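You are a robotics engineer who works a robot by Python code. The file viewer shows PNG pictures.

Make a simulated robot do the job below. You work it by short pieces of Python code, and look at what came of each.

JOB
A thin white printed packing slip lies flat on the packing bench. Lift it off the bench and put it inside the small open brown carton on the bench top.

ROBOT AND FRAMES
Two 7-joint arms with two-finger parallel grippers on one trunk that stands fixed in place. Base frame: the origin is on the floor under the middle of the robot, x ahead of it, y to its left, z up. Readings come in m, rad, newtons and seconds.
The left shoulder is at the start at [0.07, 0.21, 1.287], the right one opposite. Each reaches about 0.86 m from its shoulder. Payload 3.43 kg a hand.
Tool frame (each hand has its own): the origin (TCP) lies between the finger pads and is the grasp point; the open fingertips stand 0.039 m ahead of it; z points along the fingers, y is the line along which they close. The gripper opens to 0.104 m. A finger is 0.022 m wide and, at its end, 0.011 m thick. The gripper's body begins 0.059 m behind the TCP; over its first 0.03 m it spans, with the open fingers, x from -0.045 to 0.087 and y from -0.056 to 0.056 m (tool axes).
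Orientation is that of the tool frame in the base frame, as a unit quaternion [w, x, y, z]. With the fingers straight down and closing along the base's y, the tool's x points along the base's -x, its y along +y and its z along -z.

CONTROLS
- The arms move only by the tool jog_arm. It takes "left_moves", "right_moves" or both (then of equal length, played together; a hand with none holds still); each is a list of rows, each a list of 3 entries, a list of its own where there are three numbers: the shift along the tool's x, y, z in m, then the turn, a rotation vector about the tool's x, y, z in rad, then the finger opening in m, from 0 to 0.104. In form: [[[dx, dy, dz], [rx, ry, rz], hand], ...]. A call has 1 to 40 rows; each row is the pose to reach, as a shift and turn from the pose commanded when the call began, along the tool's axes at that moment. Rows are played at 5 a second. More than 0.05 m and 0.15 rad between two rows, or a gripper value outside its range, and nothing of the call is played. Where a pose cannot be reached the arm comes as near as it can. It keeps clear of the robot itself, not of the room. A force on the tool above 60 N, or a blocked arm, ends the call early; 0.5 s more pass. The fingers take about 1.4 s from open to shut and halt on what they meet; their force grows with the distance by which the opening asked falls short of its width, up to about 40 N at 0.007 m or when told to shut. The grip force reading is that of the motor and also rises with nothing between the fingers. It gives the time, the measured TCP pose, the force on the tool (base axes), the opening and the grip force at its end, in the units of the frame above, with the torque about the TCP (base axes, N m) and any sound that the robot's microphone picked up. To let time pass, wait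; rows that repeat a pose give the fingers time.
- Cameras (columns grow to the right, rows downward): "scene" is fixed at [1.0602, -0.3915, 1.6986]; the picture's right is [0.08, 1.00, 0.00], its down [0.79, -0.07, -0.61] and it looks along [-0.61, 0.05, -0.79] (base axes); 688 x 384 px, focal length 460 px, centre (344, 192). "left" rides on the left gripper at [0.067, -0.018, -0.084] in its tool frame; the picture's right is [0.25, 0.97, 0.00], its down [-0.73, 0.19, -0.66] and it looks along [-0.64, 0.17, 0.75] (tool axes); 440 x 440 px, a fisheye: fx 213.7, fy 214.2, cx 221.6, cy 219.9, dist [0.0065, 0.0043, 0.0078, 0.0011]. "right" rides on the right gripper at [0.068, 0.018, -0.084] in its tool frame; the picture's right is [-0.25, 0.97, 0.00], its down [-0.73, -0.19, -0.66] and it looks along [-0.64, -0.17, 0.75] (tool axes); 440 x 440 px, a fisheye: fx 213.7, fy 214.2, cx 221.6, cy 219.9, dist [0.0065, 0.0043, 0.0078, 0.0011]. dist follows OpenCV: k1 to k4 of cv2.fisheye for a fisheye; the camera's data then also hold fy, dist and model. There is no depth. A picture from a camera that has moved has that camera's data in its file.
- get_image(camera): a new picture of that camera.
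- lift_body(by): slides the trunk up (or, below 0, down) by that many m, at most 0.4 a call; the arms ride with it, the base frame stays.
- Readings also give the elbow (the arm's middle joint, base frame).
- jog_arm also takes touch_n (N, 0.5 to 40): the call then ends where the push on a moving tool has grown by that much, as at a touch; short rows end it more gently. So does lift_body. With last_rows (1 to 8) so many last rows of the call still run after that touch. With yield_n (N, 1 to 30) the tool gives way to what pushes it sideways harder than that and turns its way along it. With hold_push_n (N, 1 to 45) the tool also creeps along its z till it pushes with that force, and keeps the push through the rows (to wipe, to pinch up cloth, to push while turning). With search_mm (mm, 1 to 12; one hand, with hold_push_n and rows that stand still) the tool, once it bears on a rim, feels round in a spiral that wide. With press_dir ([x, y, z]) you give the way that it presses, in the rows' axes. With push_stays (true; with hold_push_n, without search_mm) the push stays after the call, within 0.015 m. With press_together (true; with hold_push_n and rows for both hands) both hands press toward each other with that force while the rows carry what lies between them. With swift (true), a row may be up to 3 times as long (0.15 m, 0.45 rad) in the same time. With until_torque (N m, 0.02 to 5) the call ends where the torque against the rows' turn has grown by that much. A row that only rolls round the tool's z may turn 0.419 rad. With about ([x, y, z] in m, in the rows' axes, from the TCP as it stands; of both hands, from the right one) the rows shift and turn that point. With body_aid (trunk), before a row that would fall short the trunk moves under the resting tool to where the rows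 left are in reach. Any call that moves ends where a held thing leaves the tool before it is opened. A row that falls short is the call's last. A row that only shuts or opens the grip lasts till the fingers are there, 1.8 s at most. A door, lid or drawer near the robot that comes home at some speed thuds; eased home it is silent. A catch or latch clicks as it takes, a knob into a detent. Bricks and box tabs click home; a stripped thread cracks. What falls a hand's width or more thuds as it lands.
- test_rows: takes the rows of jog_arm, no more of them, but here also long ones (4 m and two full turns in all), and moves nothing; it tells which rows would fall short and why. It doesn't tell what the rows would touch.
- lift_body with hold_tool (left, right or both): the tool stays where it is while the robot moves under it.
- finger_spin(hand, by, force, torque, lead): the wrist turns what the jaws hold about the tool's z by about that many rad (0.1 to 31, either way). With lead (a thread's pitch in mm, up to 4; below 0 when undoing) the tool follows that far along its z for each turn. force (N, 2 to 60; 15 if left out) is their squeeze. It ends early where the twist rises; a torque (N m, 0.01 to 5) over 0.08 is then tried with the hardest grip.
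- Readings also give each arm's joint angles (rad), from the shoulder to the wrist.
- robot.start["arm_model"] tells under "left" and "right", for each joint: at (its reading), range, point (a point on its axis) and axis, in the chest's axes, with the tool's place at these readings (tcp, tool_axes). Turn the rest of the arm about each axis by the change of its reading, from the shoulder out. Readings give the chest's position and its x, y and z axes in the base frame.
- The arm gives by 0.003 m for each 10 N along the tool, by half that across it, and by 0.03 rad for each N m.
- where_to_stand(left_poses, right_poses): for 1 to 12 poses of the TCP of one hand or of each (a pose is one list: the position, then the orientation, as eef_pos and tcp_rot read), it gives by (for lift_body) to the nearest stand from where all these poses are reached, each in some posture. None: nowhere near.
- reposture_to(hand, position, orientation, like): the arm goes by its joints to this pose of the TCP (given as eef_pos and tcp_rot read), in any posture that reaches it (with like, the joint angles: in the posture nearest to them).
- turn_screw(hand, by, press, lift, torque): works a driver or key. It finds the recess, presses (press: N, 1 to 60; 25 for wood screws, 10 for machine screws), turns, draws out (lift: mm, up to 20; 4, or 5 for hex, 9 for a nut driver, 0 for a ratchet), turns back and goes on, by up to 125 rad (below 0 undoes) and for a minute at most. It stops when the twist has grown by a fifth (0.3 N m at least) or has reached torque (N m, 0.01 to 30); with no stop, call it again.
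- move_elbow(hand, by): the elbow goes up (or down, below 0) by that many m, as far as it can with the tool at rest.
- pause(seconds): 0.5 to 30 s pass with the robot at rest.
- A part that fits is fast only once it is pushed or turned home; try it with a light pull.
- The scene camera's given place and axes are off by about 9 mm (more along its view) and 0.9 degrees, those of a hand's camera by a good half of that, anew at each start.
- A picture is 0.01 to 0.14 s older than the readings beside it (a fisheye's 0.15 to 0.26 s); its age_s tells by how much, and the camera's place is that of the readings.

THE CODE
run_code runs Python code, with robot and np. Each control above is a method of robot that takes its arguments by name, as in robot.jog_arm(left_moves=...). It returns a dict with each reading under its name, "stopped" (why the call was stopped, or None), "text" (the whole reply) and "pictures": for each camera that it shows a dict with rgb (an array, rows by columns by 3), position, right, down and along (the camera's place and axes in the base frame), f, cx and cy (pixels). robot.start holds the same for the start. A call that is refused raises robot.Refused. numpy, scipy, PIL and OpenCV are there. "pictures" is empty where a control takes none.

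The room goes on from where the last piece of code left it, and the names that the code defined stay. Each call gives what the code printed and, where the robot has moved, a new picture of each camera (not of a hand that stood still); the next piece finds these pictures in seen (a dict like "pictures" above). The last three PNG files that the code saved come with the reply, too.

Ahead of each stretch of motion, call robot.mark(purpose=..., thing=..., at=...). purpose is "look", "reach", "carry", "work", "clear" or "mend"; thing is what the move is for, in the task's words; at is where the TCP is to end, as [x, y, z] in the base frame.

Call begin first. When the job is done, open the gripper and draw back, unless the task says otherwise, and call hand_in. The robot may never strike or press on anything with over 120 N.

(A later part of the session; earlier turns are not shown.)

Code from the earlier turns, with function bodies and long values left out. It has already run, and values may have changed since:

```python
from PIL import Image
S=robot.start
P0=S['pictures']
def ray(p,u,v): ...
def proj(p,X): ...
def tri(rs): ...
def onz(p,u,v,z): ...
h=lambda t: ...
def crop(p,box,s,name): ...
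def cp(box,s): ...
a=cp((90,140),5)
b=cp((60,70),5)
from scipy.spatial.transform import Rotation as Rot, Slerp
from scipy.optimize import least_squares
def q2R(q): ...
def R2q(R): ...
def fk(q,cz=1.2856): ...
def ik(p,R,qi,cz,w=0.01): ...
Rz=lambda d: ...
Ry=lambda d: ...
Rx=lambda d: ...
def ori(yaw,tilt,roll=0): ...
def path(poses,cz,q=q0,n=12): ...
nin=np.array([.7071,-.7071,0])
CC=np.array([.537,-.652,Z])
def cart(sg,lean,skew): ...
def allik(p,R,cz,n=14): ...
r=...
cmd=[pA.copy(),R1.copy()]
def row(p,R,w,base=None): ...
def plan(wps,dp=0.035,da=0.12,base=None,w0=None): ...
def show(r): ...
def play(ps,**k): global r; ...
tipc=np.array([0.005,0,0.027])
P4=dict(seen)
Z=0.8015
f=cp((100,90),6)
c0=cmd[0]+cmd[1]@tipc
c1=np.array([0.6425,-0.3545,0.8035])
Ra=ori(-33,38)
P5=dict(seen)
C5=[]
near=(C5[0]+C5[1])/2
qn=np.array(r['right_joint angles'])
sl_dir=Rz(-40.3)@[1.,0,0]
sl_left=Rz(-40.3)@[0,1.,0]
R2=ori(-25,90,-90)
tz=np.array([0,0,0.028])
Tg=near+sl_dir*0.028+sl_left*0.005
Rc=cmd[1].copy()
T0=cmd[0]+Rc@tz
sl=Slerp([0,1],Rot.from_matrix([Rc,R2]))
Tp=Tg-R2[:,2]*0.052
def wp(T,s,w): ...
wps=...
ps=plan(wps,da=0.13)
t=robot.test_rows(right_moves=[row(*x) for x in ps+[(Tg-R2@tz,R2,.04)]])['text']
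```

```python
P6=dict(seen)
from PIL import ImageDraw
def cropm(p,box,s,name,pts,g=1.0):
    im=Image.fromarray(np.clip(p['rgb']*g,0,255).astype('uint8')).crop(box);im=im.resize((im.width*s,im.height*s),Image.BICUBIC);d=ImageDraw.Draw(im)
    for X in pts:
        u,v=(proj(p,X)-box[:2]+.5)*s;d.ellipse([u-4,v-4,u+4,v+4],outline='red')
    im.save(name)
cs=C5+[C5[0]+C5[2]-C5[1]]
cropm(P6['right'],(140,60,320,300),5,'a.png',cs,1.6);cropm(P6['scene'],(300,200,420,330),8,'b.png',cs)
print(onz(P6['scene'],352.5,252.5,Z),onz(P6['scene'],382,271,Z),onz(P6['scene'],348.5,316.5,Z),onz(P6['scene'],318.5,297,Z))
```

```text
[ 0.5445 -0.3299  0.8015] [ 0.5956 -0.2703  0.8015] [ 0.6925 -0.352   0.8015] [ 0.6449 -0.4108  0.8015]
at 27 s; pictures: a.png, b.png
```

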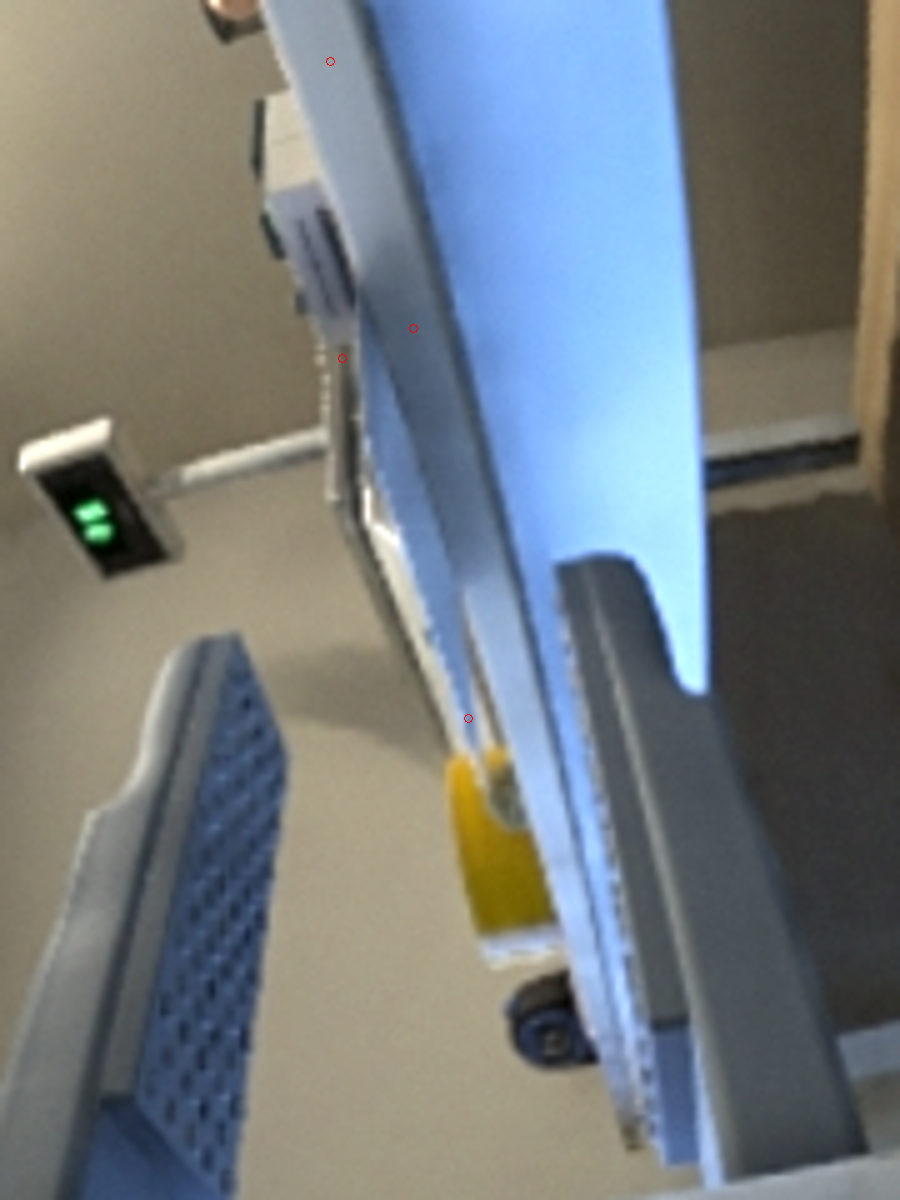

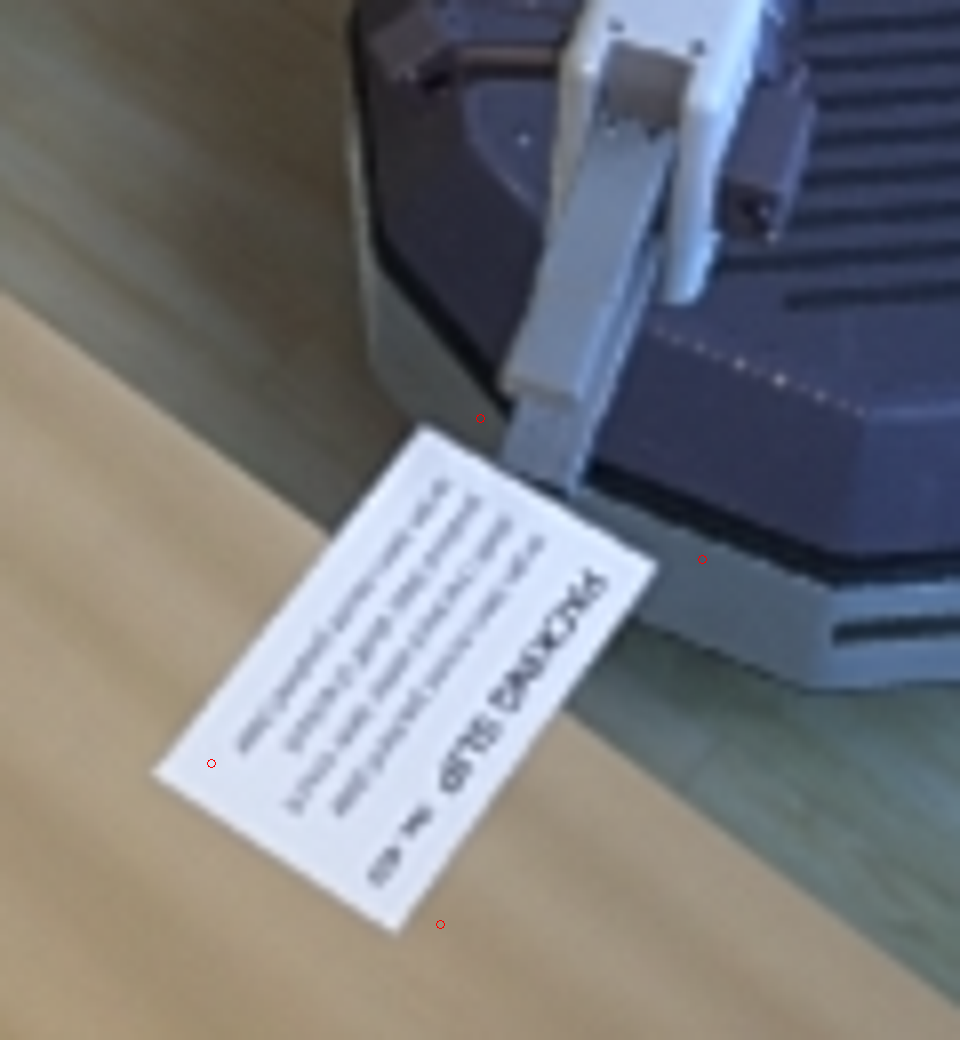

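```python
g=Tg-R2@tz+[0,0,0.001]
ps=plan([(g,R2,0.028)],dp=0.012)+[(g,R2,0.028),(g,R2,0.0)]
play(ps)
```

```text
None
time: 29.4
right_eef_pos: [0.5673, -0.2884, 0.803]
right_tcp_rot: [0.38, -0.384, 0.598, -0.592]
right_force: [0.1, -0.3, -0.8]
right_mean force: [0.06, 0.01, 0.06]
right_moment: [-0.01, -0.01, 0.0]
right_grip_width: 0.0
right_grasp_force: 34.3
right_joint angles: [0.175, 0.18, -0.682, 1.018, 1.035, 0.038, -0.991]
right_elbow: [0.1529, -0.2549, 0.9457]
right joints allow a turn about the tool's z of: [3.316, -2.443]
trunk travel left (down, up): [-0.781, 0.159]
chest position: [0.0043, -0.0025, 1.286]
at 29 s; pictures: scene, right
```

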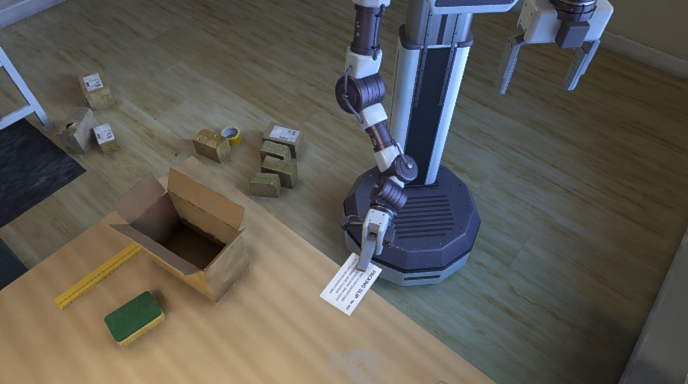

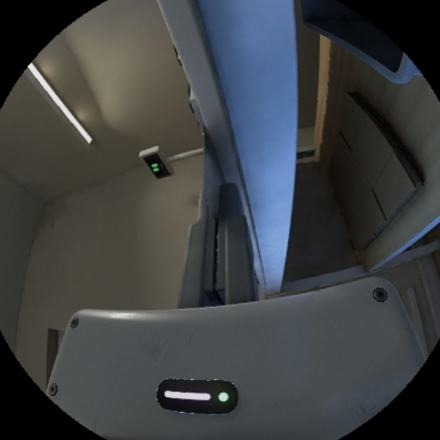

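```python
pg=np.array(r['right_eef_pos']);Rg=q2R(r['right_tcp_rot'])
slipT=np.array([Rg.T@(X-pg) for X in cs]);slipT[:,1]=0;print(slipT)
obs=[]
for hd,o2 in [('right',[(73,192),(270,184)]),('left',[(783,279),(988,269)])]:
    R=q2R(S[hd+'_tcp_rot']);p=np.array(S[hd+'_eef_pos'])
    for s,o in zip((-1,1),o2): obs.append((p+R@[-0.006,s*0.0565,0.039],cp((240,0),3)(*o)))
for X,q in zip([(0.666,-0.4547),(0.697,-0.386),(0.813,-0.4385),(0.7815,-0.5075)],[(1003,842),(1178,903),(1055,1212),(868,1142)]): obs.append((np.r_[X,0.8005],a(*q)))
for X,q in zip(cs,[(422,424),(658,567),(395,933),(151,772)]): obs.append((X,cp((300,200),8)(*q)))
def adj(p,x):
    R=Rot.from_rotvec(x[3:]).as_matrix();p=dict(p);p['position']=p['position']+x[:3]
    for k in('right','down','along'):p[k]=R@p[k]
    return p
res=least_squares(lambda x:np.r_[np.concatenate([proj(adj(P0['scene'],x),X)-q for X,q in obs]),x[:3]/0.009,x[3:]/0.016],np.zeros(6));XS=res.x;print(XS,res.fun.round(1))
SC=adj(P0['scene'],XS);rim=[]
for qa,qb in [((742,452),(615,680)),((568,655),(560,815)),((203,425),(218,708)),((388,252),(228,553))]:
    X,e=tri([ray(SC,*a(*qa)),ray(P0['right'],*b(*qb))]);print(X,e);rim.append(X)
rim=np.array(rim);print(rim.mean(0),onz(SC,*a(635,810),.8005),onz(SC,*a(798,615),.8005))
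CC=np.r_[rim.mean(0)[:2],0.8005];LA=rim[0]+rim[1]-rim[2]-rim[3];LA[2]=0;print(np.linalg.norm(LA)/2);LA/=np.linalg.norm(LA);WA=np.array([LA[1],-LA[0],0]);print(LA,(rim-CC)@WA)
far=(slipT[2]+slipT[3])/2
for lean in (25,32):
    R3=cart(1,lean,15.3)
    pin=CC-LA*0.062+[0,0,0.05]-R3@far
    pov=CC-LA*0.035+[0,0,0.19]-R3@far
    wps=[(pg+[-.003,.002,.03],R2,0),(pg+[0.0,-0.02,.17],R2,0),(np.array([.55,-.44,1.07]),ori(-40,78,-70),0),(pov,R3,0),(pin,R3,0)]
    ps=plan(wps,dp=0.04,da=0.13)
    print(lean,len(ps),robot.test_rows(right_moves=[row(*x) for x in ps])['text'])
    if lean==32:
      for p,R,w in ps:
        Xs=p+slipT@R.T;i=Xs[:,2].argmin();print(p.round(3),'low corner LA,WA,z',round((Xs[i]-CC)@LA,3),round((Xs[i]-CC)@WA,3),round(Xs[i,2],3))
```

```text
[[ 0.0327  0.     -0.0104]
 [-0.0382  0.      0.0108]
 [-0.0049  0.      0.1332]
 [ 0.066   0.      0.1121]]
[-0.0141  0.0179  0.0147 -0.0036 -0.0184 -0.001 ] [ 2.7 -0.2  0.6 -1.1 -0.4 -0.2 -0.9 -1.1  0.6  1.3 -0.5  0.8 -0.1  0.6
  1.   0.6  0.4 -0.1 -1.7 -0.3 -1.8 -0.3  0.4 -0.2 -1.6  2.   1.6 -0.2
 -1.2 -0.1]
[ 0.5513 -0.5415  0.9388] [0.0025, 0.0025]
[ 0.6306 -0.6043  0.9304] [0.002, 0.002]
[ 0.5166 -0.7587  0.9301] [0.0043, 0.0043]
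[ 0.4376 -0.6955  0.9339] [0.0043, 0.0043]
[ 0.534  -0.65    0.9333] [ 0.6359 -0.6099  0.8005] [ 0.5496 -0.5451  0.8005]
0.19165534051525307
[0.5941 0.8044 0.    ] [-0.0506  0.0506  0.0506 -0.0506]
25 25 every row is in reach
32 24 every row is in reach
[ 0.564 -0.286  0.833] low corner LA,WA,z 0.276 -0.195 0.833
[ 0.565 -0.292  0.868] low corner LA,WA,z 0.272 -0.191 0.868
[ 0.566 -0.297  0.903] low corner LA,WA,z 0.268 -0.188 0.903
[ 0.567 -0.303  0.938] low corner LA,WA,z 0.264 -0.184 0.938
[ 0.567 -0.308  0.973] low corner LA,WA,z 0.26 -0.18 0.973
[ 0.564 -0.335  0.992] low corner LA,WA,z 0.222 -0.043 0.984
[ 0.56  -0.361  1.012] low corner LA,WA,z 0.193 -0.034 0.994
[ 0.557 -0.387  1.031] low corner LA,WA,z 0.164 -0.026 1.004
[ 0.553 -0.414  1.051] low corner LA,WA,z 0.137 -0.018 1.014
[ 0.55 -0.44  1.07] low corner LA,WA,z 0.11 -0.011 1.025
[ 0.55  -0.458  1.073] low corner LA,WA,z 0.088 -0.011 1.018
[ 0.55  -0.477  1.076] low corner LA,WA,z 0.068 -0.011 1.012
[ 0.55  -0.495  1.078] low corner LA,WA,z 0.049 -0.013 1.006
[ 0.55  -0.513  1.081] low corner LA,WA,z 0.032 -0.016 1.001
[ 0.55  -0.531  1.084] low corner LA,WA,z 0.016 -0.019 0.997
[ 0.55  -0.55   1.087] low corner LA,WA,z 0.003 -0.023 0.993
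[ 0.55  -0.568  1.089] low corner LA,WA,z -0.009 -0.027 0.991
[ 0.551 -0.586  1.092] low corner LA,WA,z -0.019 -0.031 0.99
[ 0.551 -0.604  1.095] low corner LA,WA,z -0.028 -0.034 0.99
[ 0.551 -0.623  1.098] low corner LA,WA,z -0.035 0.037 0.99
[ 0.547 -0.628  1.063] low corner LA,WA,z -0.042 0.037 0.955
[ 0.543 -0.633  1.028] low corner LA,WA,z -0.049 0.037 0.92
[ 0.539 -0.639  0.993] low corner LA,WA,z -0.056 0.037 0.885
[ 0.535 -0.644  0.958] low corner LA,WA,z -0.062 0.037 0.85
at 29 s; pictures: scene
```

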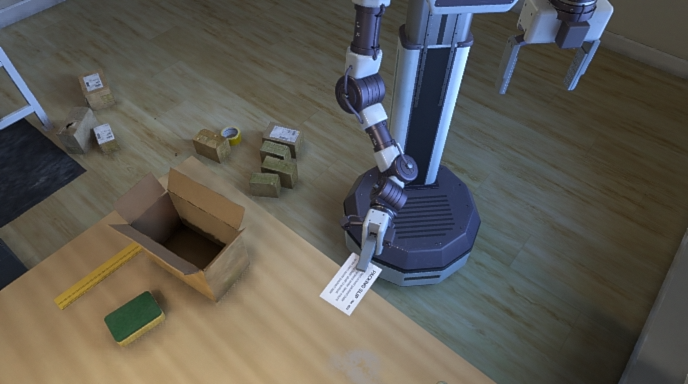

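```python
R3=cart(1,30,16.3)
pin=CC-LA*0.062+[0,0,0.05]-R3@far
robot.mark(purpose='carry',thing='packing slip',at=pin.tolist())
play(plan([(pg+[-.002,.001,.012],R2,0),(pg+[-.003,.002,.035],R2,0),(pg+[0.0,-0.02,.19],R2,0)],dp=0.04))
```

```text
None
time: 31.1
right_eef_pos: [0.5644, -0.3091, 0.9906]
right_tcp_rot: [0.38, -0.384, 0.599, -0.591]
right_force: [-0.3, -0.8, 0.5]
right_moment: [0.01, -0.02, 0.02]
right_grip_width: 0.0
right_grasp_force: 34.5
right_joint angles: [0.15, 0.426, -0.679, 1.859, 1.124, -0.445, -1.501]
right_elbow: [0.1425, -0.3405, 0.9619]
right joints allow a turn about the tool's z of: [4.712, -1.571]
trunk travel left (down, up): [-0.781, 0.159]
chest position: [0.0049, -0.0018, 1.2856]
at 31 s; pictures: scene, right
```

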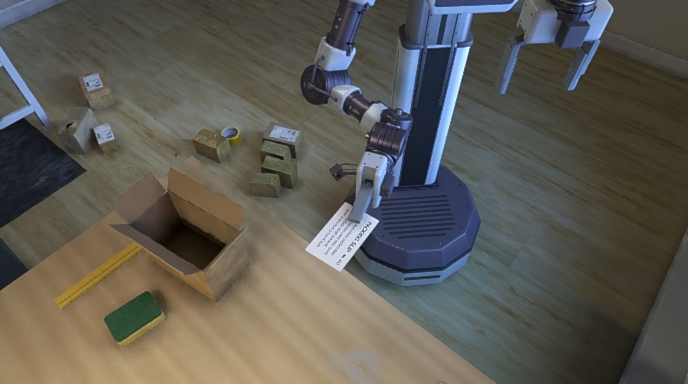

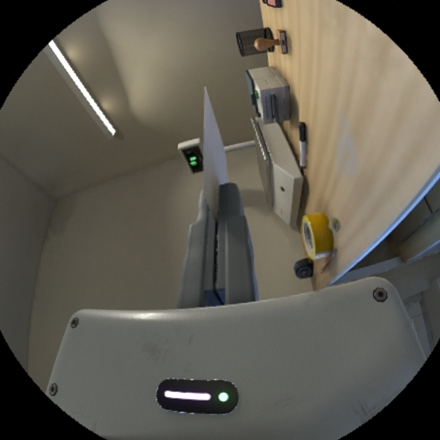

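```python
pov=CC-LA*0.03+[0,0,0.205]-R3@far
pm=CC-LA*0.04+[0,0,0.15]-R3@far
ps=plan([(np.array([.55,-.44,1.085]),ori(-40,78,-70),0),(pov,R3,0),(pm,R3,0)],dp=0.035,da=0.12)
t=robot.test_rows(right_moves=[row(*x) for x in ps+[(pin,R3,0)]])['text'];print(t)
if t.startswith('every row'):
    play(ps)
    P7=dict(seen);pn=np.array(r['right_eef_pos']);Rn=q2R(r['right_tcp_rot']);Xs=pn+slipT@Rn.T
    cropm(P7['right'],(0,0,440,320),3,'a.png',list(rim)+list(Xs),1.3);cropm(adj(P7['scene'],XS),(90,60,330,320),4,'b.png',list(rim)+list(Xs))
```

```text
every row is in reach
None
time: 35.4
right_eef_pos: [0.5465, -0.6323, 1.0566]
right_tcp_rot: [0.047, 0.263, 0.921, -0.284]
right_force: [-0.3, 0.3, -0.2]
right_moment: [-0.03, 0.02, -0.01]
right_grip_width: 0.0
right_grasp_force: 34.3
right_joint angles: [1.471, 0.204, 1.271, 0.843, 1.281, 0.075, -2.023]
right_elbow: [0.4154, -0.3109, 1.2605]
right joints allow a turn about the tool's z of: [6.109, -1.222]
trunk travel left (down, up): [-0.781, 0.159]
chest position: [0.0055, -0.0023, 1.2869]
at 35 s; pictures: scene, right, a.png, b.png
```

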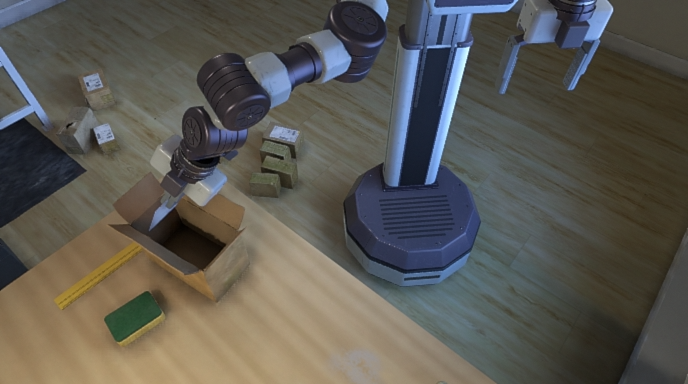

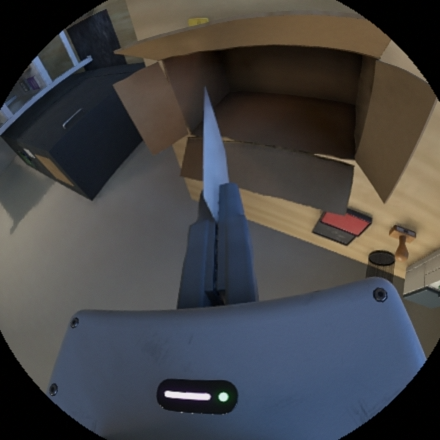

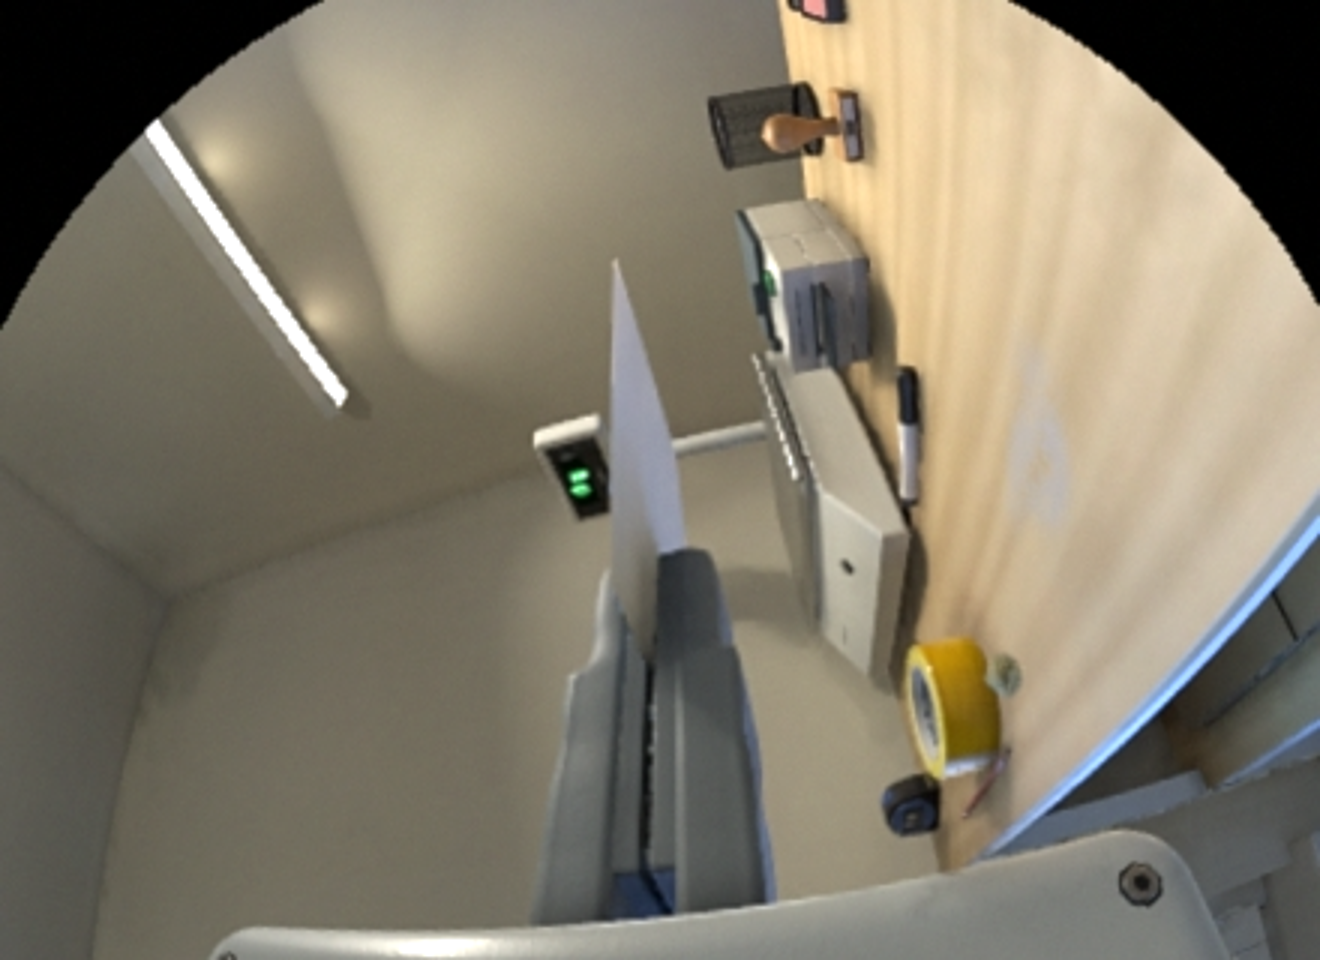

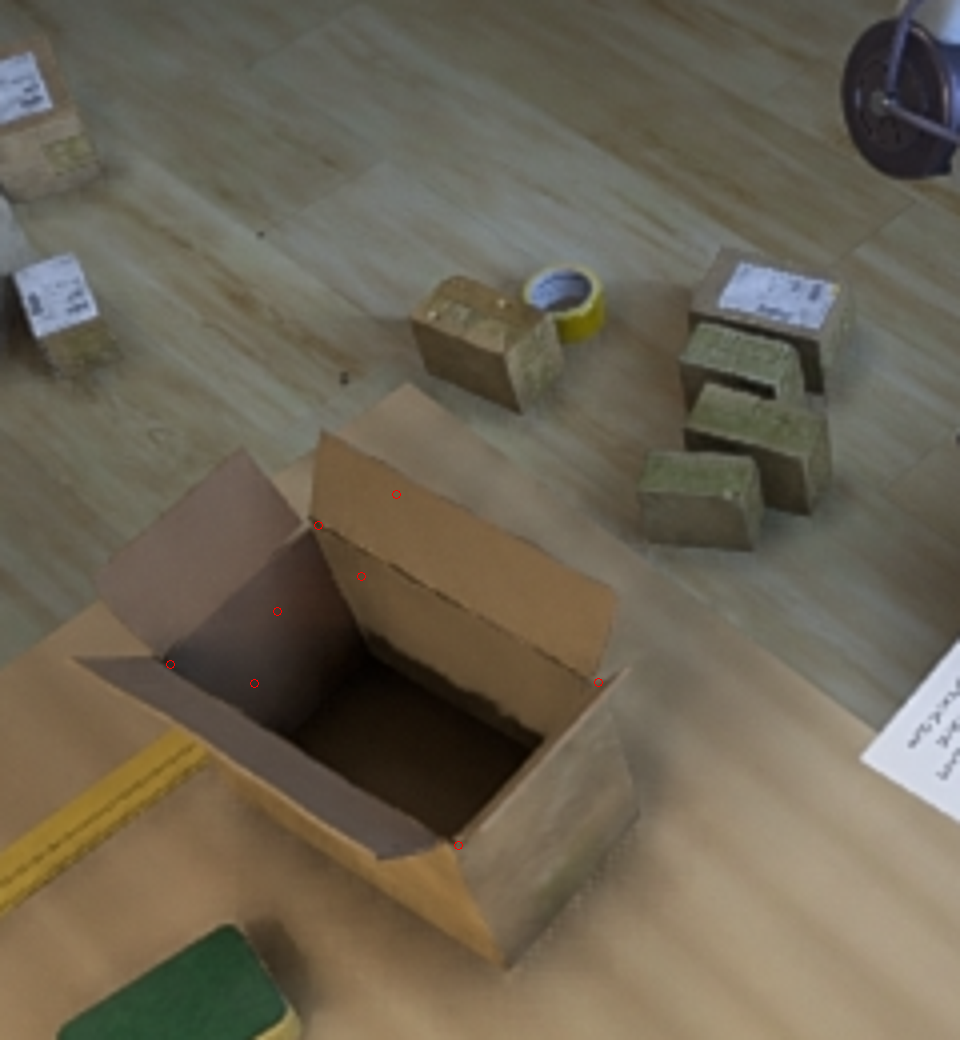

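```python
P7=dict(seen);SC7=adj(P7['scene'],XS)
cropm(P7['right'],(90,0,440,240),4,'a.png',list(rim)+list(Xs),1.5);cropm(SC7,(90,120,270,310),6,'b.png',list(rim)+list(Xs))
loc=lambda X:np.array([(X-CC)@LA,(X-CC)@WA,X[2]])
for X in Xs:print('slip',loc(X))
for q,qa,qb in [((378,58),(742,452),(615,680)),((356,161),(568,655),(560,815)),((191,135),(203,425),(218,708)),((162,60),(388,252),(228,553)),((113,51),(405,138),(192,545)),((386,202),None,(605,893))]:
    rs=[ray(P7['right'],*q),ray(P0['right'],*b(*qb))]+([ray(SC,*a(*qa))] if qa else [])
    X,e=tri(rs);print(loc(X),e,loc(onz(P7['right'],*q,0.931)))
X,e=tri([ray(P7['right'],390,41),ray(SC,*a(775,338))]);print('near flap L',loc(X),e)
for nm,v in [('cam',(0.068,0.018,-0.084)),('cam housing',(0.08,0.035,-0.07)),('body',(0.02,0.056,-0.059)),('body',(-0.045,0.02,-0.059)),('bbox',(0.087,0.056,-0.059)),('tip',(0,0,.02))]:
    print(nm,loc(pin+R3@v))
```

```text
slip [ 0.022  -0.0348  1.0575]
slip [0.0219 0.0392 1.0566]
slip [-0.0413  0.0409  0.9466]
slip [-0.0412 -0.0331  0.9475]
[ 0.0959 -0.0492  0.9378] [0.0034, 0.0041, 0.0014] [ 0.0943 -0.0455  0.931 ]
[0.0943 0.0514 0.932 ] [0.0023, 0.0031, 0.0012] [0.0943 0.0552 0.931 ]
[-0.0971  0.0513  0.9312] [0.0017, 0.0047, 0.0042] [-0.0974  0.0535  0.931 ]
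[-0.0935 -0.0497  0.9331] [0.0018, 0.0038, 0.005] [-0.0935 -0.0482  0.931 ]
[-0.0942 -0.0808  0.9775] [0.0013, 0.0065, 0.0053] [-0.1578 -0.0772  0.931 ]
[0.1275 0.0604 0.9656] [0.0017, 0.0017] [0.1438 0.1016 0.931 ]
near flap L [ 0.0943 -0.0736  0.9849] [0.0067, 0.0067]
cam [ 0.0475 -0.094   1.0042]
cam housing [ 0.0538 -0.1016  0.9811]
body [ 0.0752 -0.0409  0.9761]
body [0.0531 0.0215 1.0099]
bbox [ 0.0658 -0.1052  0.9598]
tip [-0.0084  0.0005  0.9433]
at 35 s; pictures: a.png, b.png
```

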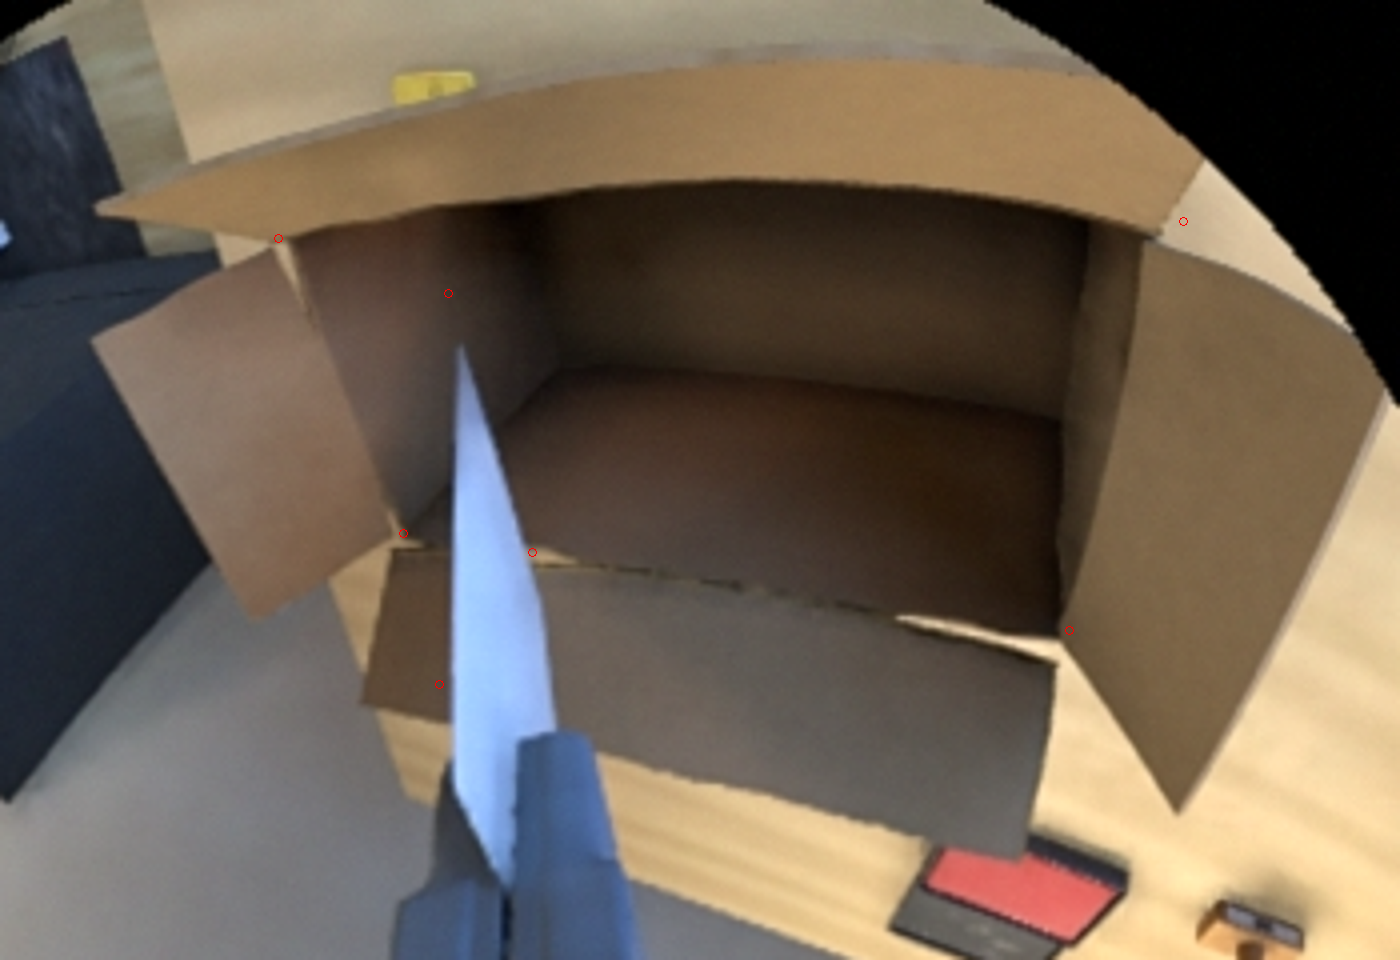

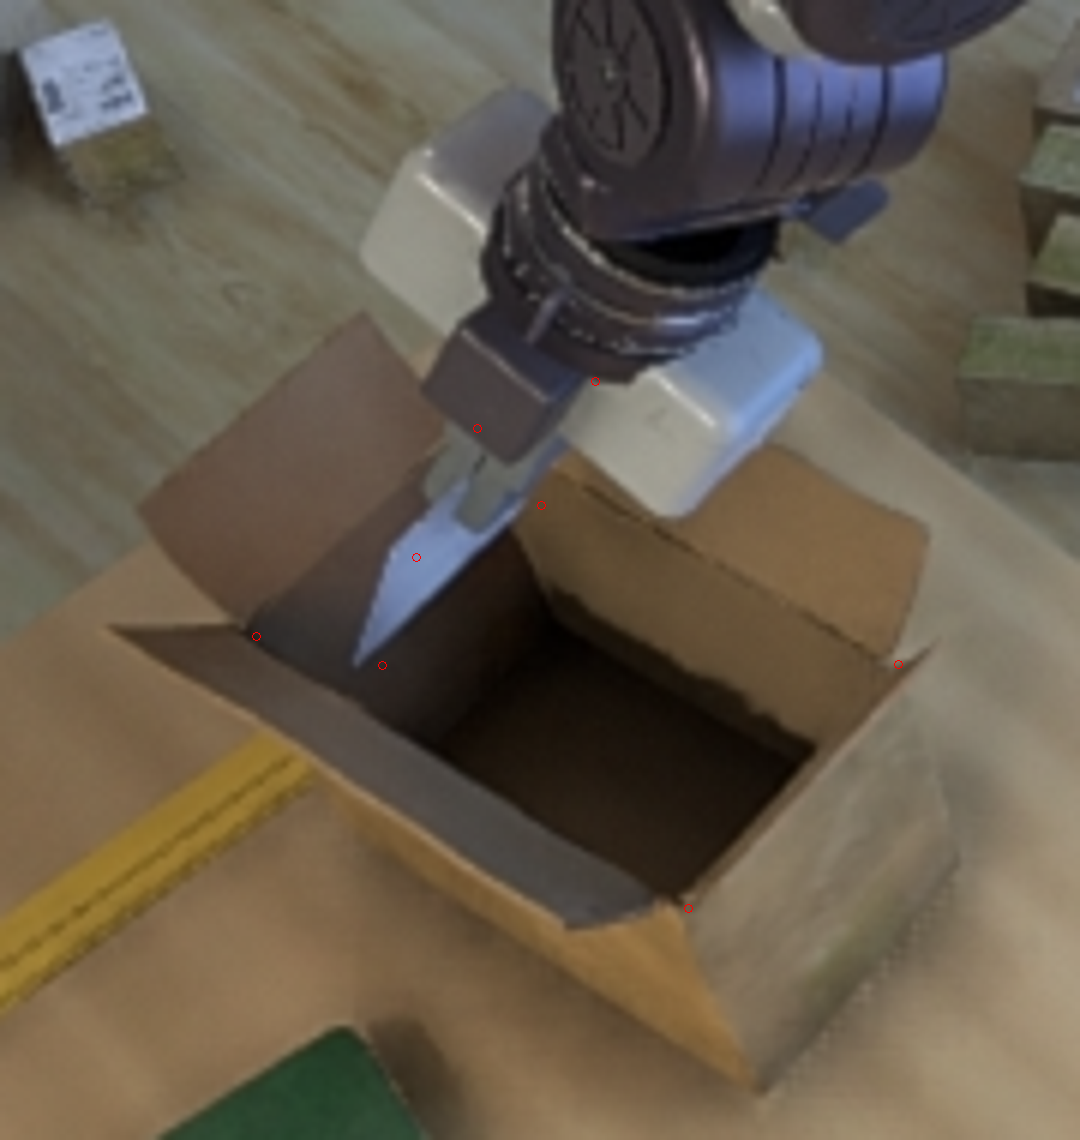

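```python
f=cp((90,0),4);f2=cp((90,120),6)
cropm(P7['right'],(180,70,260,230),8,'a.png',[],1.3)
print('low near corner',loc(onz(P7['right'],*f(541,600),0.9475)),'top near corner',loc(onz(P7['right'],*f(461,343),1.0575)))
X,e=tri([ray(P7['right'],*f(541,600)),ray(SC7,*f2(390,548))]);print(loc(X),e)
print('scene low far',loc(onz(SC7,*f2(355,668),0.9466)),loc(onz(SC7,*f2(390,548),0.9475)),'rim',loc(onz(SC7,*f2(243,628),0.931)),loc(onz(SC7,*f2(682,903),0.931)))
for q in [(480,205),(750,180),(600,568),(900,615)]:print('rim',loc(onz(P7['right'],*f(*q),0.931)))
for q in [(480,100),(750,68),(1000,62)]:print('flap top',loc(onz(P7['right'],*f(*q),0.975)))
for q in [(558,370),(1060,415)]:print('floor',loc(onz(P7['right'],*f(*q),0.804)))
```

```text
low near corner [-0.0425  0.0572  0.9475] top near corner [ 0.0363 -0.0693  1.0575]
[-0.0241  0.022   0.9915] [0.0107, 0.0107]
scene low far [-0.0479  0.0463  0.9466] [-0.0721  0.0066  0.9475] rim [-0.1033  0.0507  0.931 ] [0.0917 0.0504 0.931 ]
rim [-0.0377 -0.0478  0.931 ]
rim [ 0.0211 -0.0486  0.931 ]
rim [-0.0316  0.0575  0.931 ]
rim [0.0517 0.0574 0.931 ]
flap top [-0.0052 -0.0757  0.975 ]
flap top [ 0.0352 -0.0752  0.975 ]
flap top [ 0.0667 -0.0763  0.975 ]
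floor [-0.1023  0.058   0.804 ]
floor [0.0927 0.0572 0.804 ]
at 35 s; pictures: a.png
```

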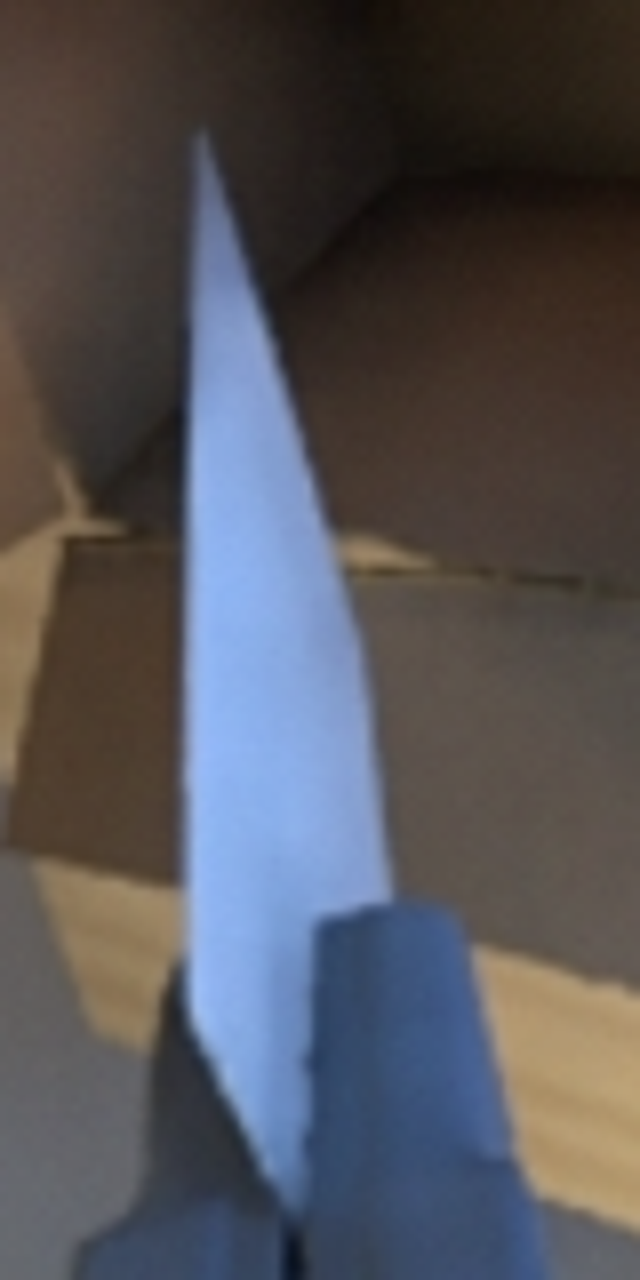

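```python
pin=CC-LA*0.066-WA*0.008+[0,0,0.05]-R3@far
p1=cmd[0]-WA*0.008-LA*0.002+[0,0,-0.004]
robot.mark(purpose='carry',thing='packing slip',at=pin.tolist())
ps=plan([(p1,R3,0),(p1+(pin-p1)*0.08,R3,0),(pin,R3,0)],dp=0.013)
print(robot.test_rows(right_moves=[row(*x) for x in ps])['text'])
play(ps)
```

```text
every row is in reach
None
time: 38.5
right_eef_pos: [0.5239, -0.6464, 0.9571]
right_tcp_rot: [0.047, 0.263, 0.921, -0.284]
right_force: [0.0, 0.4, 0.1]
right_moment: [0.01, -0.01, 0.03]
right_grip_width: 0.0
right_grasp_force: 34.7
right_joint angles: [1.297, 0.211, 1.388, 0.869, 1.11, 0.007, -1.986]
right_elbow: [0.4011, -0.3116, 1.1957]
right joints allow a turn about the tool's z of: [5.934, -4.538]
trunk travel left (down, up): [-0.781, 0.159]
chest position: [0.0057, -0.0025, 1.287]
at 38 s; pictures: scene, right
```

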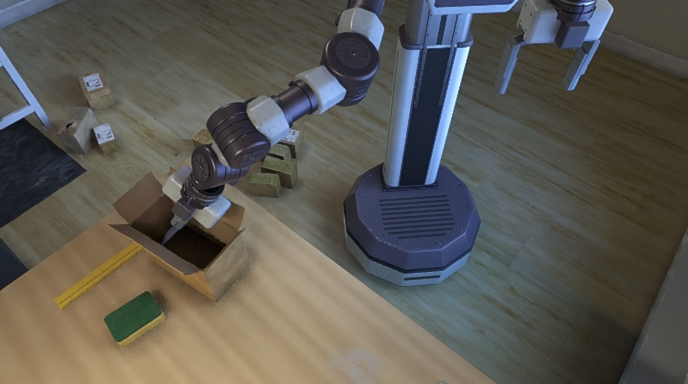

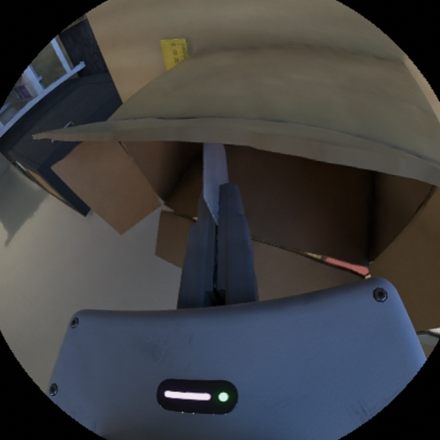

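```python
pout=pin+[0,0,0.15]+LA*0.06-WA*0.02
ps=[(pin,R3,0.045)]*3+plan([(pin+[0,0,.05]+LA*.012,R3,0.06),(pout,R3,0.08)],dp=0.03,w0=0.045)
t=robot.test_rows(right_moves=[row(*x) for x in ps])['text'];print(t)
robot.mark(purpose='clear',thing='packing slip',at=pout.tolist())
if t.startswith('every row'): play(ps)
```

```text
every row is in reach
None
time: 41.4
right_eef_pos: [0.545, -0.5852, 1.1099]
right_tcp_rot: [0.048, 0.261, 0.922, -0.283]
right_force: [1.0, 0.1, -0.1]
right_moment: [0.0, 0.02, 0.03]
right_grip_width: 0.0794
right_grasp_force: 0.0
right_joint angles: [1.595, 0.035, 1.358, 1.121, 1.258, 0.209, -2.22]
right_elbow: [0.4225, -0.252, 1.3017]
right joints allow a turn about the tool's z of: [6.109, -0.873]
trunk travel left (down, up): [-0.781, 0.159]
chest position: [0.0058, -0.0005, 1.2878]
at 41 s; pictures: scene, right
```

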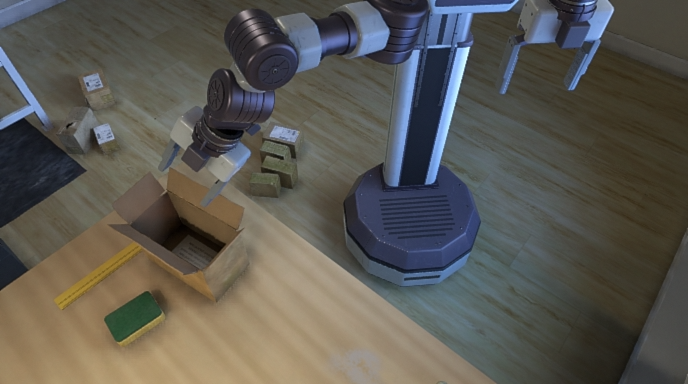

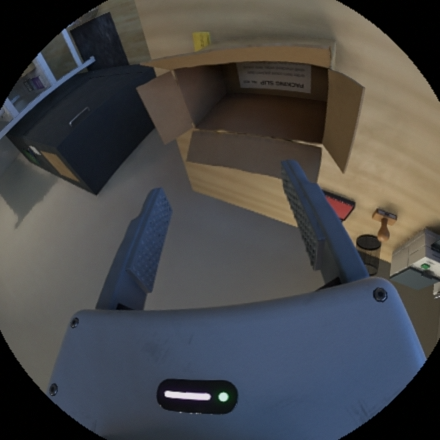

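Request:
hand_in()

```text
Handed in.
```

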